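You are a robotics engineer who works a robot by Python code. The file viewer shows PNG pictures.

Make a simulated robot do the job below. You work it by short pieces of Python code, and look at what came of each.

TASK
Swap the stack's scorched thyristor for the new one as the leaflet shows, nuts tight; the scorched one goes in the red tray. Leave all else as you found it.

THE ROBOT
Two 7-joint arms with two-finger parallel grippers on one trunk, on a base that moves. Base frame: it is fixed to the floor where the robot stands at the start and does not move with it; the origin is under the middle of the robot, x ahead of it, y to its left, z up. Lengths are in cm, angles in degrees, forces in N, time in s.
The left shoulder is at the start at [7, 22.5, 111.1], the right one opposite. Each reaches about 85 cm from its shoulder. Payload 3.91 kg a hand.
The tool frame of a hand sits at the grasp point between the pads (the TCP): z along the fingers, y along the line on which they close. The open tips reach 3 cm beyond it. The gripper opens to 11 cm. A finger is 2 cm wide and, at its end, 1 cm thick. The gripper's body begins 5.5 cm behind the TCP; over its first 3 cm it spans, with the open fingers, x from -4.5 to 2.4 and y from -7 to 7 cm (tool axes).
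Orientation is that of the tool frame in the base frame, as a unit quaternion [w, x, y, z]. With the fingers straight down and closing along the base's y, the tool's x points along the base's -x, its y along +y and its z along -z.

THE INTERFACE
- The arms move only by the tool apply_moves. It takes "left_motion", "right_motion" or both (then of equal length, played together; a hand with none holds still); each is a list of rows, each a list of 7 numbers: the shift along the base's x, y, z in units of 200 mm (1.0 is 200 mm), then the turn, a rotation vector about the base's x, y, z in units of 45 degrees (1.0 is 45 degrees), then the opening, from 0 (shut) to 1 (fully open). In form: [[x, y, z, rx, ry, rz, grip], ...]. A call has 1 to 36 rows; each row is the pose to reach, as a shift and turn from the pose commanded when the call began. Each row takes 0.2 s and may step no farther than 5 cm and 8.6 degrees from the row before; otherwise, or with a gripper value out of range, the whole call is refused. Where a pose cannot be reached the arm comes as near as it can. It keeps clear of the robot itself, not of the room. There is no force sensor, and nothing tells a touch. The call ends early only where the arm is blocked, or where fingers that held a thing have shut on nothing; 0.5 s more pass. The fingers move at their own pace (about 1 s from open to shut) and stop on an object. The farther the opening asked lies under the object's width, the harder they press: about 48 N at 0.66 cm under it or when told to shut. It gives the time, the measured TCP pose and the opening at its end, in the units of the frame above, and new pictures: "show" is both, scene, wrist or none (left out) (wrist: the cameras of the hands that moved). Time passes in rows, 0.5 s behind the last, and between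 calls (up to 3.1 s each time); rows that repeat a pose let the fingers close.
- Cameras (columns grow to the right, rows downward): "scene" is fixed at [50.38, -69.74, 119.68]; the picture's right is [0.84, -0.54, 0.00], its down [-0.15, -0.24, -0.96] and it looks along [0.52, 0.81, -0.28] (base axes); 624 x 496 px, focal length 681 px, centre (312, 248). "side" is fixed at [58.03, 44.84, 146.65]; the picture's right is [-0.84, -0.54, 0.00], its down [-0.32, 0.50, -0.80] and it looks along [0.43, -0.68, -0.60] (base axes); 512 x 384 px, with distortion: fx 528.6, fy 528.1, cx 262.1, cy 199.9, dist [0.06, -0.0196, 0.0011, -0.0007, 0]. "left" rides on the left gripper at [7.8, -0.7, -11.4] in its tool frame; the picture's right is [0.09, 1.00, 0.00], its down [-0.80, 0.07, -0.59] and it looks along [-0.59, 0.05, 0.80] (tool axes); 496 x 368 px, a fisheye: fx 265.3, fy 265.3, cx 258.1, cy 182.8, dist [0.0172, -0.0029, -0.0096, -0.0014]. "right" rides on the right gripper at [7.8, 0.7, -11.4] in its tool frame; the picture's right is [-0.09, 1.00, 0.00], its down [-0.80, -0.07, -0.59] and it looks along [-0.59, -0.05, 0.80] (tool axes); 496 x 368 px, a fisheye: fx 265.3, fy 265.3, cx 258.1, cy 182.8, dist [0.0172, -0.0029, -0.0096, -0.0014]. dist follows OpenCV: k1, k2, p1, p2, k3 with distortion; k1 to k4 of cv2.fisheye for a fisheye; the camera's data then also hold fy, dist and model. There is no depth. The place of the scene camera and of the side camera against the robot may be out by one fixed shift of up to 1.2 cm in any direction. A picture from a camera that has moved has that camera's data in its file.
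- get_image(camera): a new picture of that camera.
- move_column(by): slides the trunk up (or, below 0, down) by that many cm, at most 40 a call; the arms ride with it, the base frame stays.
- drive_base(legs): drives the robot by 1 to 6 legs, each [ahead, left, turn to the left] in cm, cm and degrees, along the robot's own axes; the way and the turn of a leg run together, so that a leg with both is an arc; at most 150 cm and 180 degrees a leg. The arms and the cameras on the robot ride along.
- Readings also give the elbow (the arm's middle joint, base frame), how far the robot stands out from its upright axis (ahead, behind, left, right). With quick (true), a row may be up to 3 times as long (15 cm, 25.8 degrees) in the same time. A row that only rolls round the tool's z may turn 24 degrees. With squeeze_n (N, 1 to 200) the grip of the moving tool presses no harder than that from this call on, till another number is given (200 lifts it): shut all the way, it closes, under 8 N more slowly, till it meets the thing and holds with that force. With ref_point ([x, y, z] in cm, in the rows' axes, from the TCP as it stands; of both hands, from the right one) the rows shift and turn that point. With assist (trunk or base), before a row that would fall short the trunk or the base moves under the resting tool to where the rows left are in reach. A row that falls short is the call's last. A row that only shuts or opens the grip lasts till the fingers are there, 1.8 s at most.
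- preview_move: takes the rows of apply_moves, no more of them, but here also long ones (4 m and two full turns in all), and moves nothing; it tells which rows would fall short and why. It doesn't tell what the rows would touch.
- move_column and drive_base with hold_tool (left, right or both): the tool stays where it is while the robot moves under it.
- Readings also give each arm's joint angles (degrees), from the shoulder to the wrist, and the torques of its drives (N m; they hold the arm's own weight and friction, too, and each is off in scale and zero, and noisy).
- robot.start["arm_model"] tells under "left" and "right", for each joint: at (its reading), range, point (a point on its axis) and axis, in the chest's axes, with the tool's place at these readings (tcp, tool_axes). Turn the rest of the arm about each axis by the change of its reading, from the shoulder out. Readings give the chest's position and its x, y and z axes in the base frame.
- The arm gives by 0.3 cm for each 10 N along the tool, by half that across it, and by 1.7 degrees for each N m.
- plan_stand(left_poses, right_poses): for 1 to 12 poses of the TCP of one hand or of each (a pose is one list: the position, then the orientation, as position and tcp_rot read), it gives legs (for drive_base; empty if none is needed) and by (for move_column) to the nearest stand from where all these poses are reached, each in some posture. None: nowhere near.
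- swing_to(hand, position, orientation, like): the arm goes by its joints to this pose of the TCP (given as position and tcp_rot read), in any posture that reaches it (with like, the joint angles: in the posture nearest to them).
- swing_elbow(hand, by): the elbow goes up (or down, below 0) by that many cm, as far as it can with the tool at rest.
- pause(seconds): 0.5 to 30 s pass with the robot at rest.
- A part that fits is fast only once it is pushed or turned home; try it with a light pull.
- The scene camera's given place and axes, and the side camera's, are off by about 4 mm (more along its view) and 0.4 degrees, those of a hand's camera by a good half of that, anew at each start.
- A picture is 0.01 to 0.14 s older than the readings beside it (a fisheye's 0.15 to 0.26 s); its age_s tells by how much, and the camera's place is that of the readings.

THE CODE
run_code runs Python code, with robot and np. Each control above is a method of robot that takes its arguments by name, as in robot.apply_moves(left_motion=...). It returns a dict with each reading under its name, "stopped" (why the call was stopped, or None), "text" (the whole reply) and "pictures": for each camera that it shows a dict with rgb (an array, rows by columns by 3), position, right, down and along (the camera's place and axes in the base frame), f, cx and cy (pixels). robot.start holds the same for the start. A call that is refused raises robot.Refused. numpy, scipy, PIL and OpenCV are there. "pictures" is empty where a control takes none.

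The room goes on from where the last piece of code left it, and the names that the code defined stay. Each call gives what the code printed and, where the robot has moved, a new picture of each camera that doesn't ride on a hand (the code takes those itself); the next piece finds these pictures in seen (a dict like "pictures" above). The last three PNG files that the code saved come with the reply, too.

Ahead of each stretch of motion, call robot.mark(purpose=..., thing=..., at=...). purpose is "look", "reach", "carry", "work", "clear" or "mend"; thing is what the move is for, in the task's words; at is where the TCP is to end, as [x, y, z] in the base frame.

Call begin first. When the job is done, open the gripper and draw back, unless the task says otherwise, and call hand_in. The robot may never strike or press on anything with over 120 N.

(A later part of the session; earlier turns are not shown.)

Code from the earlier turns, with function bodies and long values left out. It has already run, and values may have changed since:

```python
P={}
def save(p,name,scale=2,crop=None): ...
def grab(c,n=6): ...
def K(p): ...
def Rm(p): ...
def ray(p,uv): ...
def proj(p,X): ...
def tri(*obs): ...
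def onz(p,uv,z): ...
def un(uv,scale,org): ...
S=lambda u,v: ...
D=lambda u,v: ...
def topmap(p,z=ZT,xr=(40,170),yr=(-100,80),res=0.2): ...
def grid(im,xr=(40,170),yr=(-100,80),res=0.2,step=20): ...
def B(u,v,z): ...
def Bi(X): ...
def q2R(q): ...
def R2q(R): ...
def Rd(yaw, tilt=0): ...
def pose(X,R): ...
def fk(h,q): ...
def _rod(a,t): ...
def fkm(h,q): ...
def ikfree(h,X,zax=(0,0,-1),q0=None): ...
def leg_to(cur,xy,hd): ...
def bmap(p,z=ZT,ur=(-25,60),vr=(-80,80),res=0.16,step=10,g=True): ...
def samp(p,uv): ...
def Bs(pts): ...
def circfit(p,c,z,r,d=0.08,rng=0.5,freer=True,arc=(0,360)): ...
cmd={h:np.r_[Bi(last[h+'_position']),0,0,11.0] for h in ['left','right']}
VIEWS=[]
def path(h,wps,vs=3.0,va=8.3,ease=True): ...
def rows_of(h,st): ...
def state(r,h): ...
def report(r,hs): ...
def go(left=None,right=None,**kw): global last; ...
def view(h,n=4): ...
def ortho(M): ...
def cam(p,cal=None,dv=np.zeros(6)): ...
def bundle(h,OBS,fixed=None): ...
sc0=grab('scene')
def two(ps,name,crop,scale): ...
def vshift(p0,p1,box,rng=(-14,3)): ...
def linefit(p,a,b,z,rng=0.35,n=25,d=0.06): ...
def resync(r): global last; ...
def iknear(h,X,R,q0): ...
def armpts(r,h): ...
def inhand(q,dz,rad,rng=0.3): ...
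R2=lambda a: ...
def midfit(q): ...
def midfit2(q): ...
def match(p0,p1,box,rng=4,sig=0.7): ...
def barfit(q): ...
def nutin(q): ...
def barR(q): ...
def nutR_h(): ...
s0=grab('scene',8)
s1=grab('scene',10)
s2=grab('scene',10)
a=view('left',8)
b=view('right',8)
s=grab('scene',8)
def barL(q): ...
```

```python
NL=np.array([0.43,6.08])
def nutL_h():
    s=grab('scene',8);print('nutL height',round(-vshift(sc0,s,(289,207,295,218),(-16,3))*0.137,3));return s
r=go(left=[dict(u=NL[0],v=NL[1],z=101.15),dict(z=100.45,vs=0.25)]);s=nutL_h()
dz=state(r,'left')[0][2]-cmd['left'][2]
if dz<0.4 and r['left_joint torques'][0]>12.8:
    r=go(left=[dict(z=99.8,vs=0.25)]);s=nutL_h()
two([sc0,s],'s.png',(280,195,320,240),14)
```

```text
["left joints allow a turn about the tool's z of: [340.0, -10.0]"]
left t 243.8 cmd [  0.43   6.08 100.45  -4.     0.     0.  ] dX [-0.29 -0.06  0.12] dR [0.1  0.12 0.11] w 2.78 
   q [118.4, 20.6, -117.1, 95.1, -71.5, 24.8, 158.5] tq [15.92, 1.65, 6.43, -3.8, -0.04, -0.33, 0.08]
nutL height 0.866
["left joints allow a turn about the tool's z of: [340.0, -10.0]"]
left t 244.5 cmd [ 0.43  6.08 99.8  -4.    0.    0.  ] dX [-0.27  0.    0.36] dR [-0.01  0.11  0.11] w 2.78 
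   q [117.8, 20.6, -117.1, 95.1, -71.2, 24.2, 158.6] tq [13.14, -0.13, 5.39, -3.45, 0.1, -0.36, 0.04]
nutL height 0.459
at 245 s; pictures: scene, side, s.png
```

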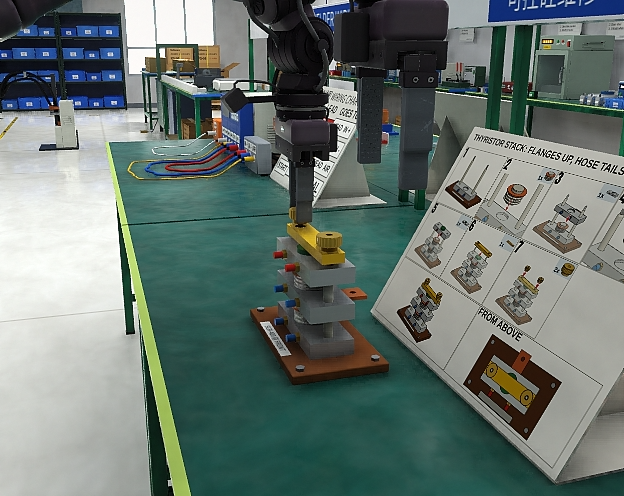

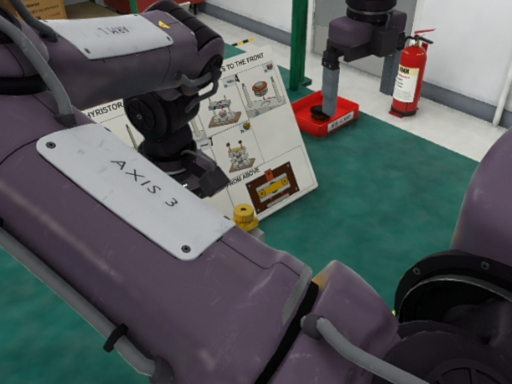

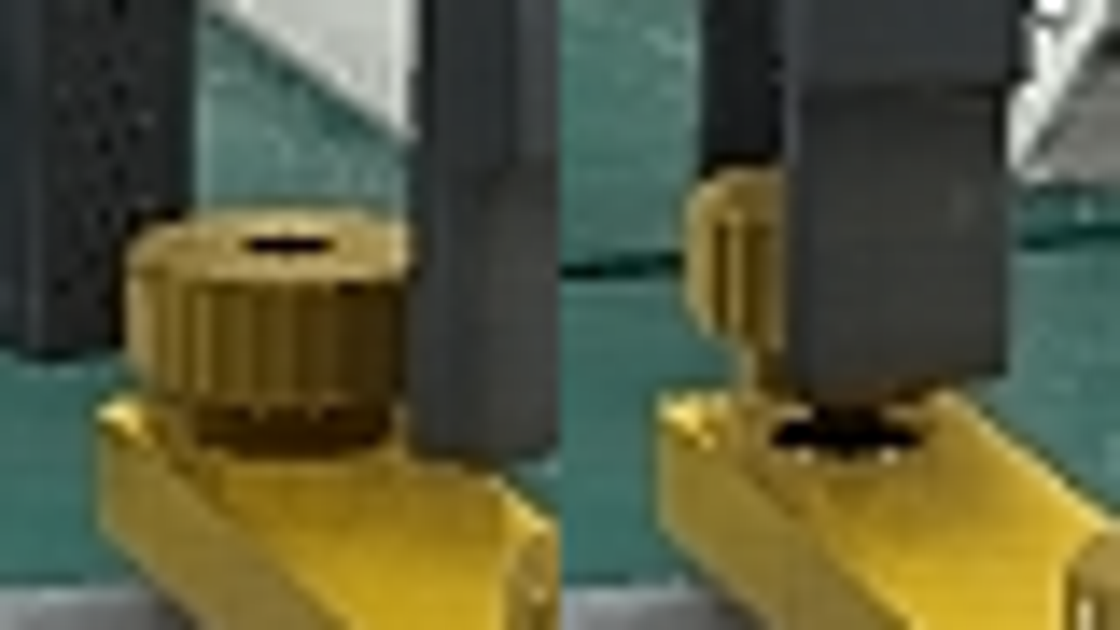

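```python
robot.mark(purpose='work',thing='left nut',at=[float(a) for a in B(*NL,99.5)])
def hL():
    s=grab('scene',8);h=-vshift(sc0,s,(289,207,295,218),(-16,3))*0.137;print('nutL height',round(h,3));return h,s
r=go(left=[dict(yaw=-24,z=99.8,va=10),dict(u=0.39,v=6.06,yaw=-332,z=99.72,va=20),dict(g=4.4),dict(yaw=-4,z=99.86,va=23.5)])
h,s=hL();n=1
while n<4 and abs(h-(0.48-0.114*n))<0.08:
    z=99.975-0.114*n
    r=go(left=[dict(g=0),dict(yaw=-332,z=z-0.15,va=22),dict(g=4.4),dict(yaw=-4,z=z-0.114,va=23.5)]);n+=1
    h,s=hL()
print(n);two([sc0,s],'s.png',(280,195,320,240),14)
```

```text
["left joints allow a turn about the tool's z of: [340.0, -10.0]"]
left t 251.9 cmd [ 0.39  6.06 99.86 -4.    0.    4.4 ] dX [-0.33  0.06  0.21] dR [0.34 0.03 0.22] w 4.38 
   q [116.1, 21.1, -115.0, 94.5, -73.4, 22.8, 157.9] tq [15.71, 0.68, 7.06, -2.67, 0.02, -0.1, 0.06]
nutL height 0.352
["left joints allow a turn about the tool's z of: [340.0, -10.0]"]
left t 259.6 cmd [ 0.39  6.06 99.75 -4.    0.    4.4 ] dX [-0.36  0.06  0.1 ] dR [ 0.24 -0.09  0.22] w 4.41 
   q [115.3, 21.7, -113.9, 94.9, -74.1, 21.8, 157.8] tq [16.03, 0.44, 6.79, -2.8, 0.04, -0.01, 0.06]
nutL height 0.249
["left joints allow a turn about the tool's z of: [340.0, -10.0]"]
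left t 267.5 cmd [ 0.39  6.06 99.63 -4.    0.    4.4 ] dX [-0.33 -0.02  0.06] dR [0.09 0.24 0.58] w 4.42 
   q [114.7, 21.6, -113.6, 94.5, -74.4, 21.6, 157.8] tq [15.52, -0.08, 6.99, -2.53, -0.02, 0.05, 0.04]
nutL height 0.126
["left joints allow a turn about the tool's z of: [340.0, -10.0]"]
left t 275.2 cmd [ 0.39  6.06 99.52 -4.    0.    4.4 ] dX [-0.27 -0.    0.15] dR [0.21 0.25 0.45] w 4.43 
   q [115.2, 21.4, -114.4, 94.4, -73.7, 22.1, 157.8] tq [15.75, 0.27, 6.58, -2.14, 0.07, 0.05, 0.05]
nutL height 0.014
4
at 275 s; pictures: scene, side, s.png
```

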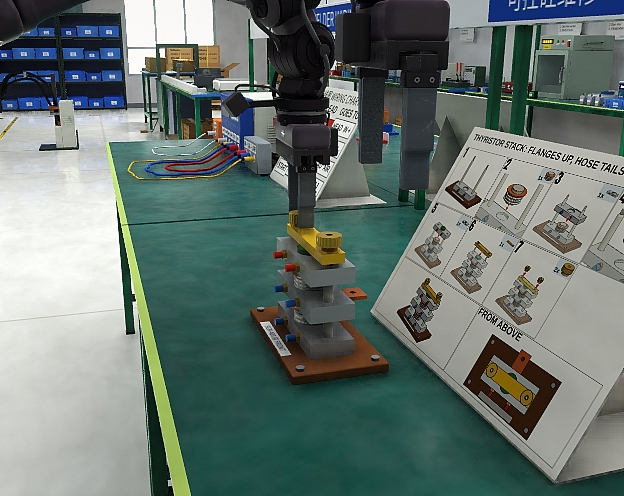

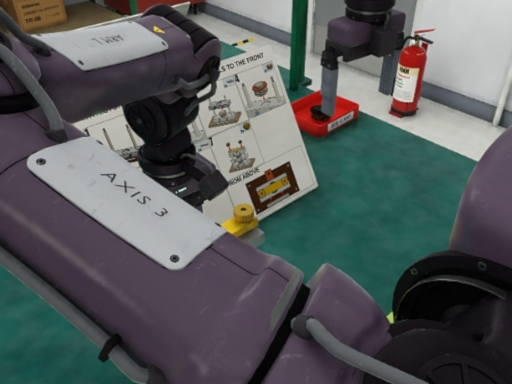

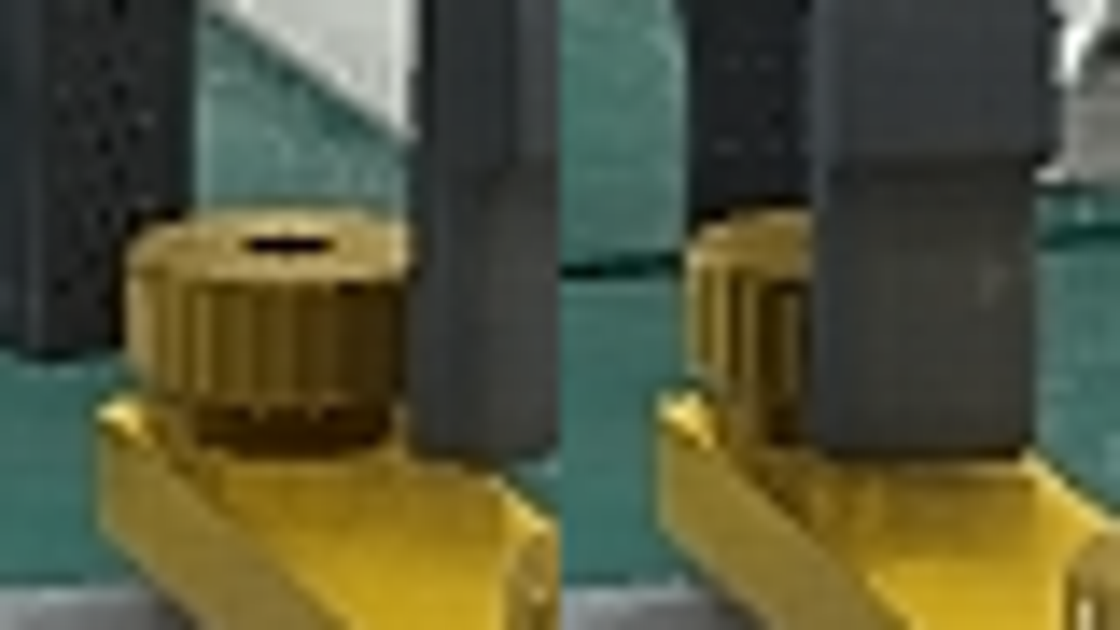

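```python
r=go(left=[dict(g=0),dict(yaw=-100,z=99.47,va=14),dict(yaw=-138,z=99.45,va=8)]);s0=grab('scene',10)
r=go(left=[dict(yaw=-160,va=5.5)]);s1=grab('scene',10)
for s_ in (sc0,s0,s1): print(s_['rgb'][217:222,289:312,0].mean(0).round(0))
save(np.vstack([q['rgb'][206:230,282:318] for q in (sc0,s0,s1)]),'s.png',14)
```

```text
["left joints allow a turn about the tool's z of: [210.0, -150.0]"]
left t 278.6 cmd [   0.39    6.06   99.45 -138.      0.      0.  ] dX [-0.18  0.11  0.27] dR [0.26 0.01 0.52] w 2.75 
   q [125.4, 16.5, -128.1, 97.6, -59.3, 29.7, 30.5] tq [14.18, -0.03, 5.58, -3.46, 0.15, 0.13, -0.01]
["left joints allow a turn about the tool's z of: [190.0, -170.0]"]
left t 279.8 cmd [   0.39    6.06   99.45 -160.      0.      0.  ] dX [-0.19  0.07  0.26] dR [ 0.07 -0.22  0.82] w 2.8 
   q [125.3, 16.9, -127.9, 97.8, -59.4, 29.4, 8.7] tq [15.42, 0.22, 5.92, -2.81, 0.33, 0.36, -0.3]
[122. 133. 100. 116.  86. 116.  80.  87.  95.  76.  84.  87.  68.  72.  75.  61.  56.  58.  54.  38.  54.  52.  52.]
[135. 104. 124.  98. 111. 103. 103. 104. 104. 106. 109.  97. 102. 107.  70.  91. 103.  42.  48.  42.  50.  44.  45.]
[135. 139.  69. 143.  79.  90. 103.  84.  85.  80.  75.  79.  72.  49.  69.  38.  47.  48.  53.  56.  58.  60.  59.]
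at 280 s; pictures: scene, side, s.png
```

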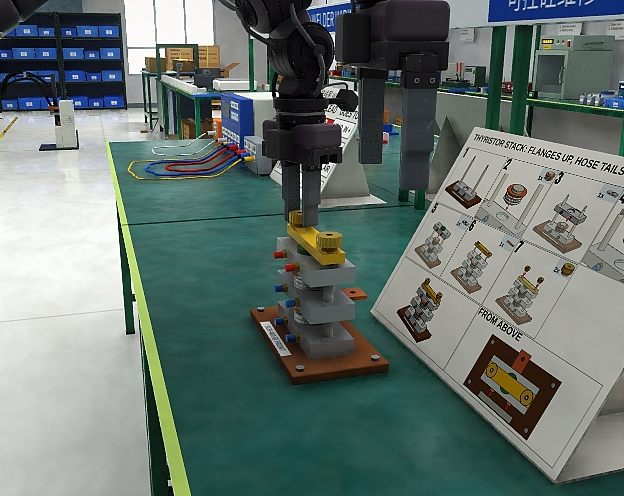

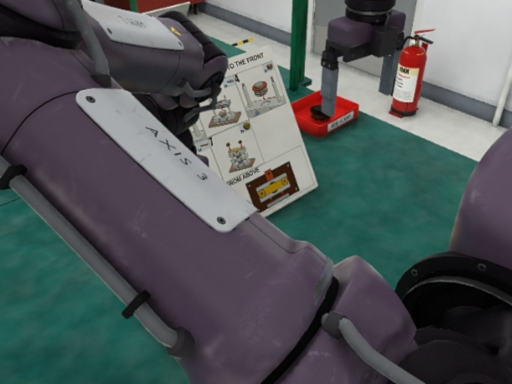

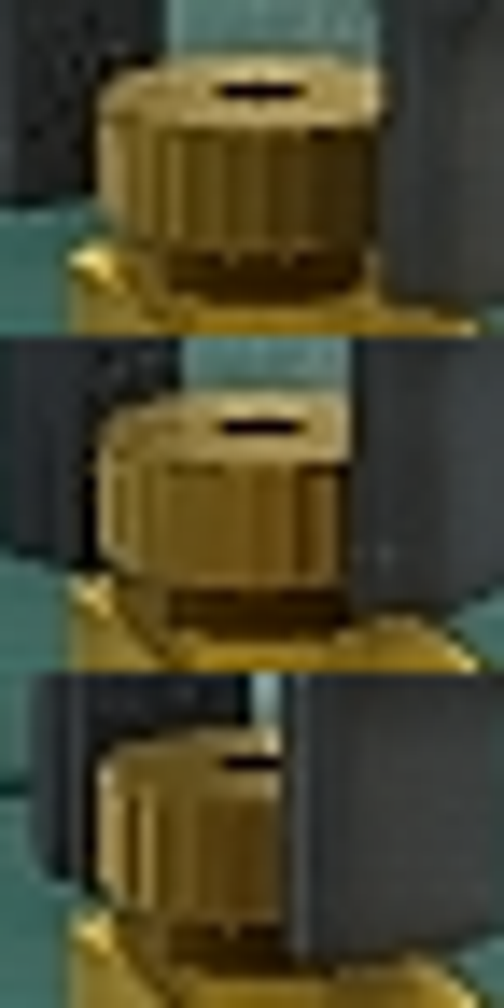

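```python
s1=grab('scene',10)
r=go(left=[dict(yaw=-181,va=5.5)]);s2=grab('scene',10)
for s_ in (s1,s2): print(s_['rgb'][217:222,289:312,0].mean(0).round(0))
save(np.vstack([q['rgb'][206:230,282:318] for q in (s1,s2)]),'s.png',14)
```

```text
["left joints allow a turn about the tool's z of: [170.0, -190.0]"]
left t 281.2 cmd [   0.39    6.06   99.45 -181.      0.      0.  ] dX [-0.2   0.06  0.23] dR [ 0.13 -0.1   1.27] w 2.73 
   q [124.9, 16.8, -127.8, 97.4, -59.6, 29.4, -12.2] tq [15.14, 0.32, 5.91, -3.71, 0.0, -0.16, -0.37]
[135. 139.  69. 143.  79.  91. 103.  85.  86.  80.  75.  79.  71.  49.  70.  39.  47.  48.  53.  56.  57.  60.  59.]
[126. 143.  66. 139.  67.  83.  88.  64.  75.  44.  48.  49.  49.  53.  52.  52.  53.  54.  54.  55.  56.  56.  54.]
at 281 s; pictures: scene, side, s.png
```

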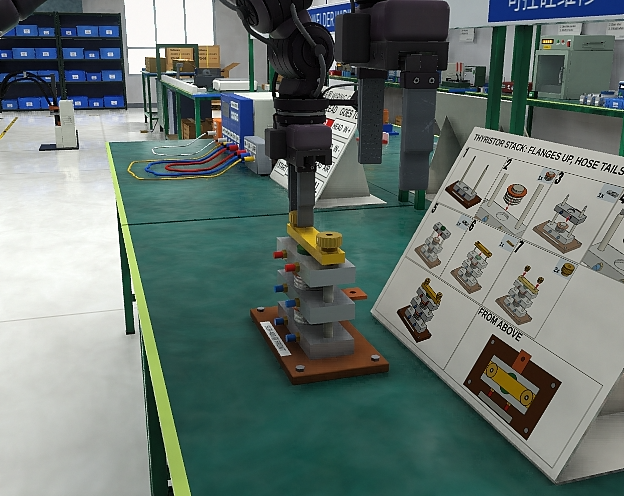

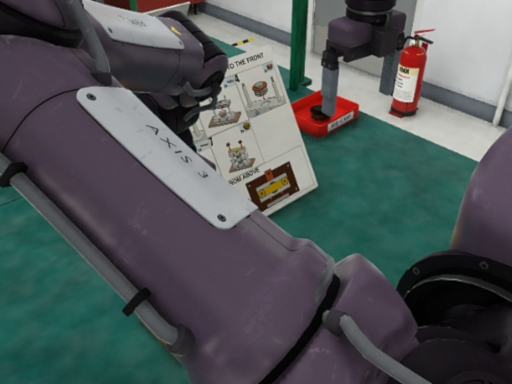

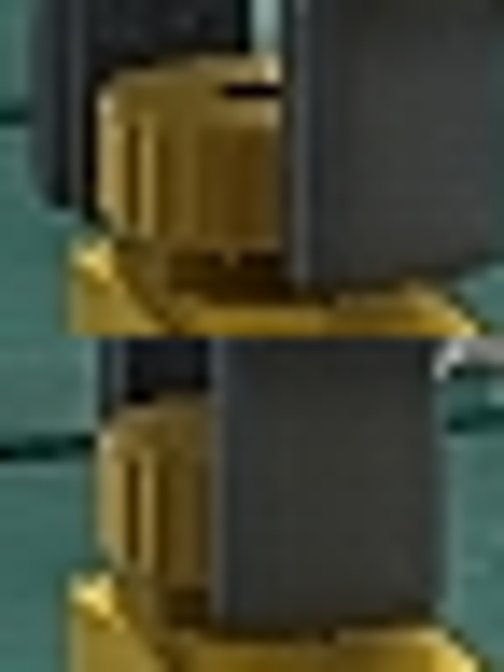

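```python
robot.mark(purpose='clear',thing='left nut',at=[float(a) for a in B(-5,20,113)])
r=go(left=[dict(g=5),dict(z=104,vs=2.3),dict(u=-1,v=9,z=108,g=7),dict(u=-5,v=20,z=113,g=11)])
```

```text
["left joints allow a turn about the tool's z of: [140.0, -200.0]"]
left t 284.7 cmd [  -5.   20.  113. -181.    0.   11.] dX [-0.44  0.09  0.37] dR [0.   0.   0.12] w 10.98 
   q [151.2, 38.7, -133.7, 110.2, -76.2, 41.5, -32.2] tq [11.21, -3.51, 5.8, -4.6, -0.04, -0.03, 0.1]
at 285 s; pictures: scene, side
```

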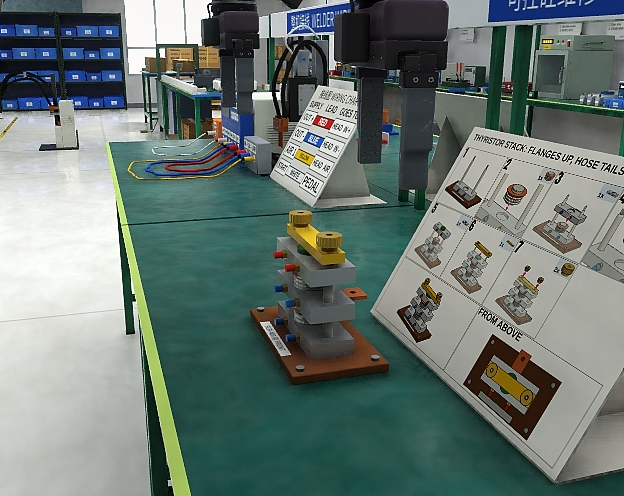

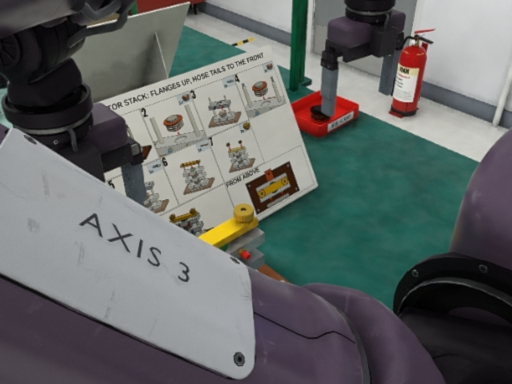

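```python
s=grab('scene',10);d=grab('side',10);a=view('left',6)
for nm,box in dict(nutL=(286,207,316,230),nutR=(314,229,344,256),bar=(318,252,350,268),top=(335,262,360,288),mid=(305,300,360,326),base=(360,350,392,378),leaflet=(470,340,560,440)).items(): print(nm,match(P['scene'],s,box,3))
for nm,box in dict(tray=(296,122,325,140),leaflet=(250,160,318,215)).items(): print(nm,match(P['side'],d,box,3))
two([P['scene'],s],'s.png',(262,200,378,370),5);save(d,'d.png',2);save(a,'a.png')
```

```text
view 54 cam in cmd tool [  7.53  -0.66 -11.61] in read tool [  7.97  -0.57 -11.24]
nutL (array([-0.1 , -0.05]), np.float64(0.03))
nutR (array([ 0.08, -0.07]), np.float64(0.047))
bar (array([-0.15, -0.01]), np.float64(0.05))
top (array([-0.51, -0.1 ]), np.float64(0.063))
mid (array([ 0.16, -0.08]), np.float64(0.123))
base (array([0.04, 0.01]), np.float64(0.004))
leaflet (array([ 0.01, -0.01]), np.float64(0.002))
tray (array([0.4, 1. ]), np.float64(0.028))
leaflet (array([0.01, 0.01]), np.float64(0.002))
at 285 s; pictures: s.png, d.png, a.png
```

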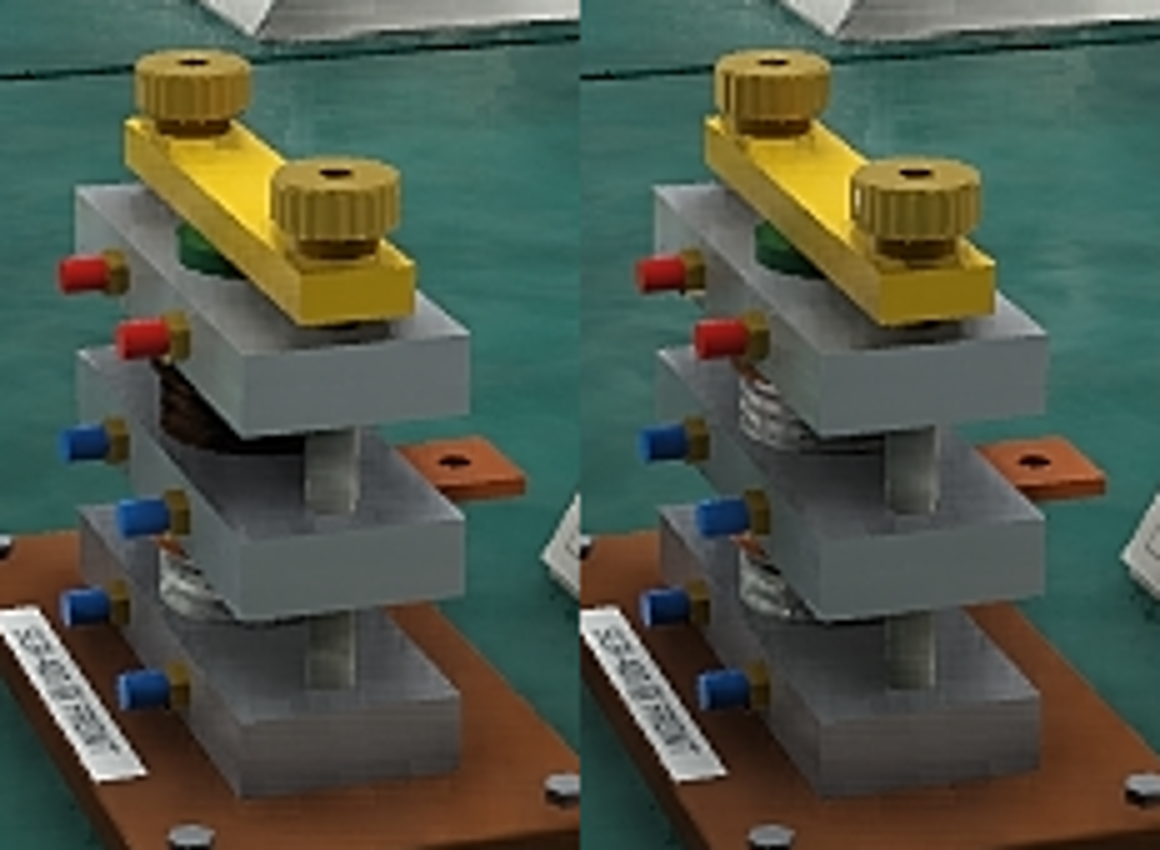

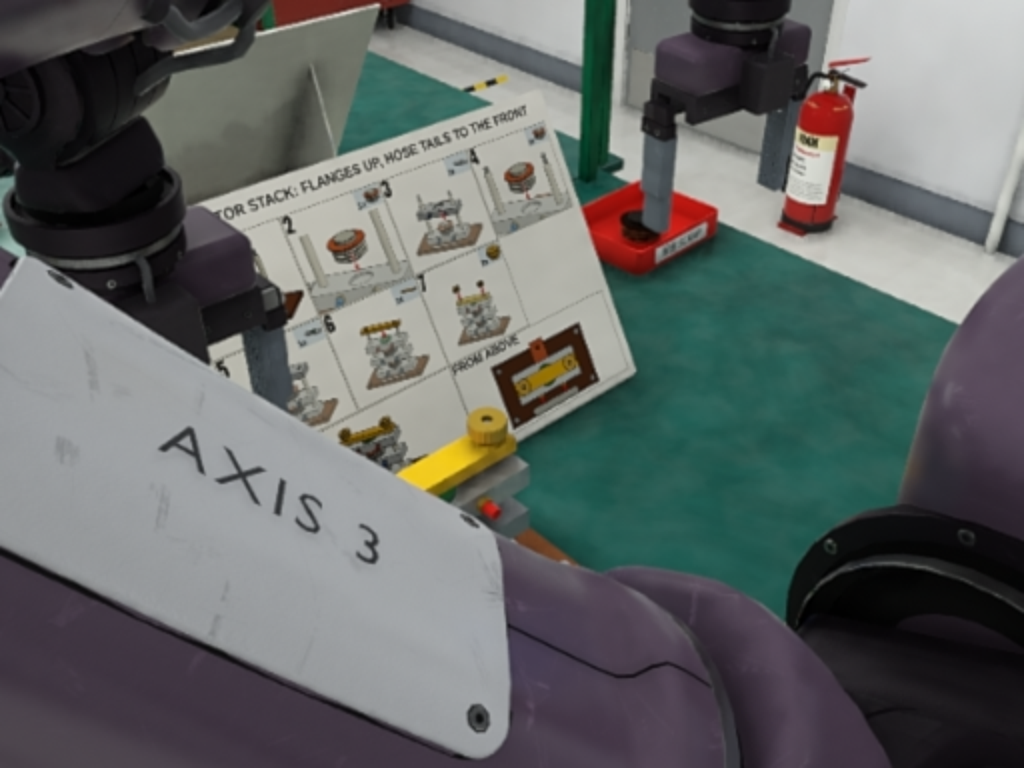

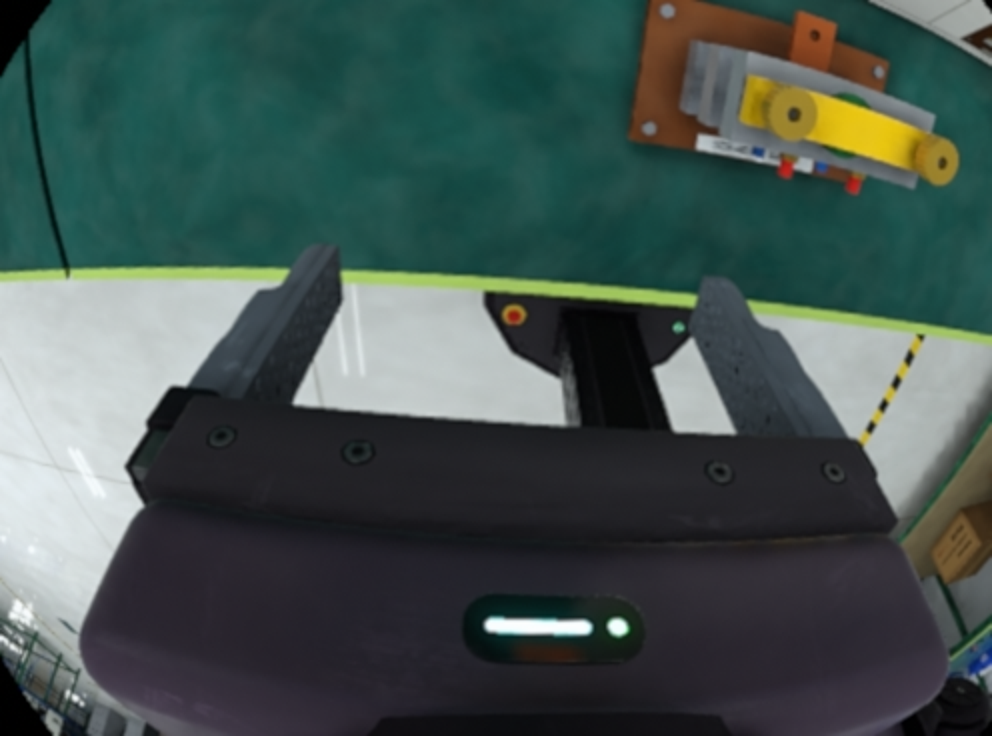

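Request:
hand_in()

```text
Handed in.
```

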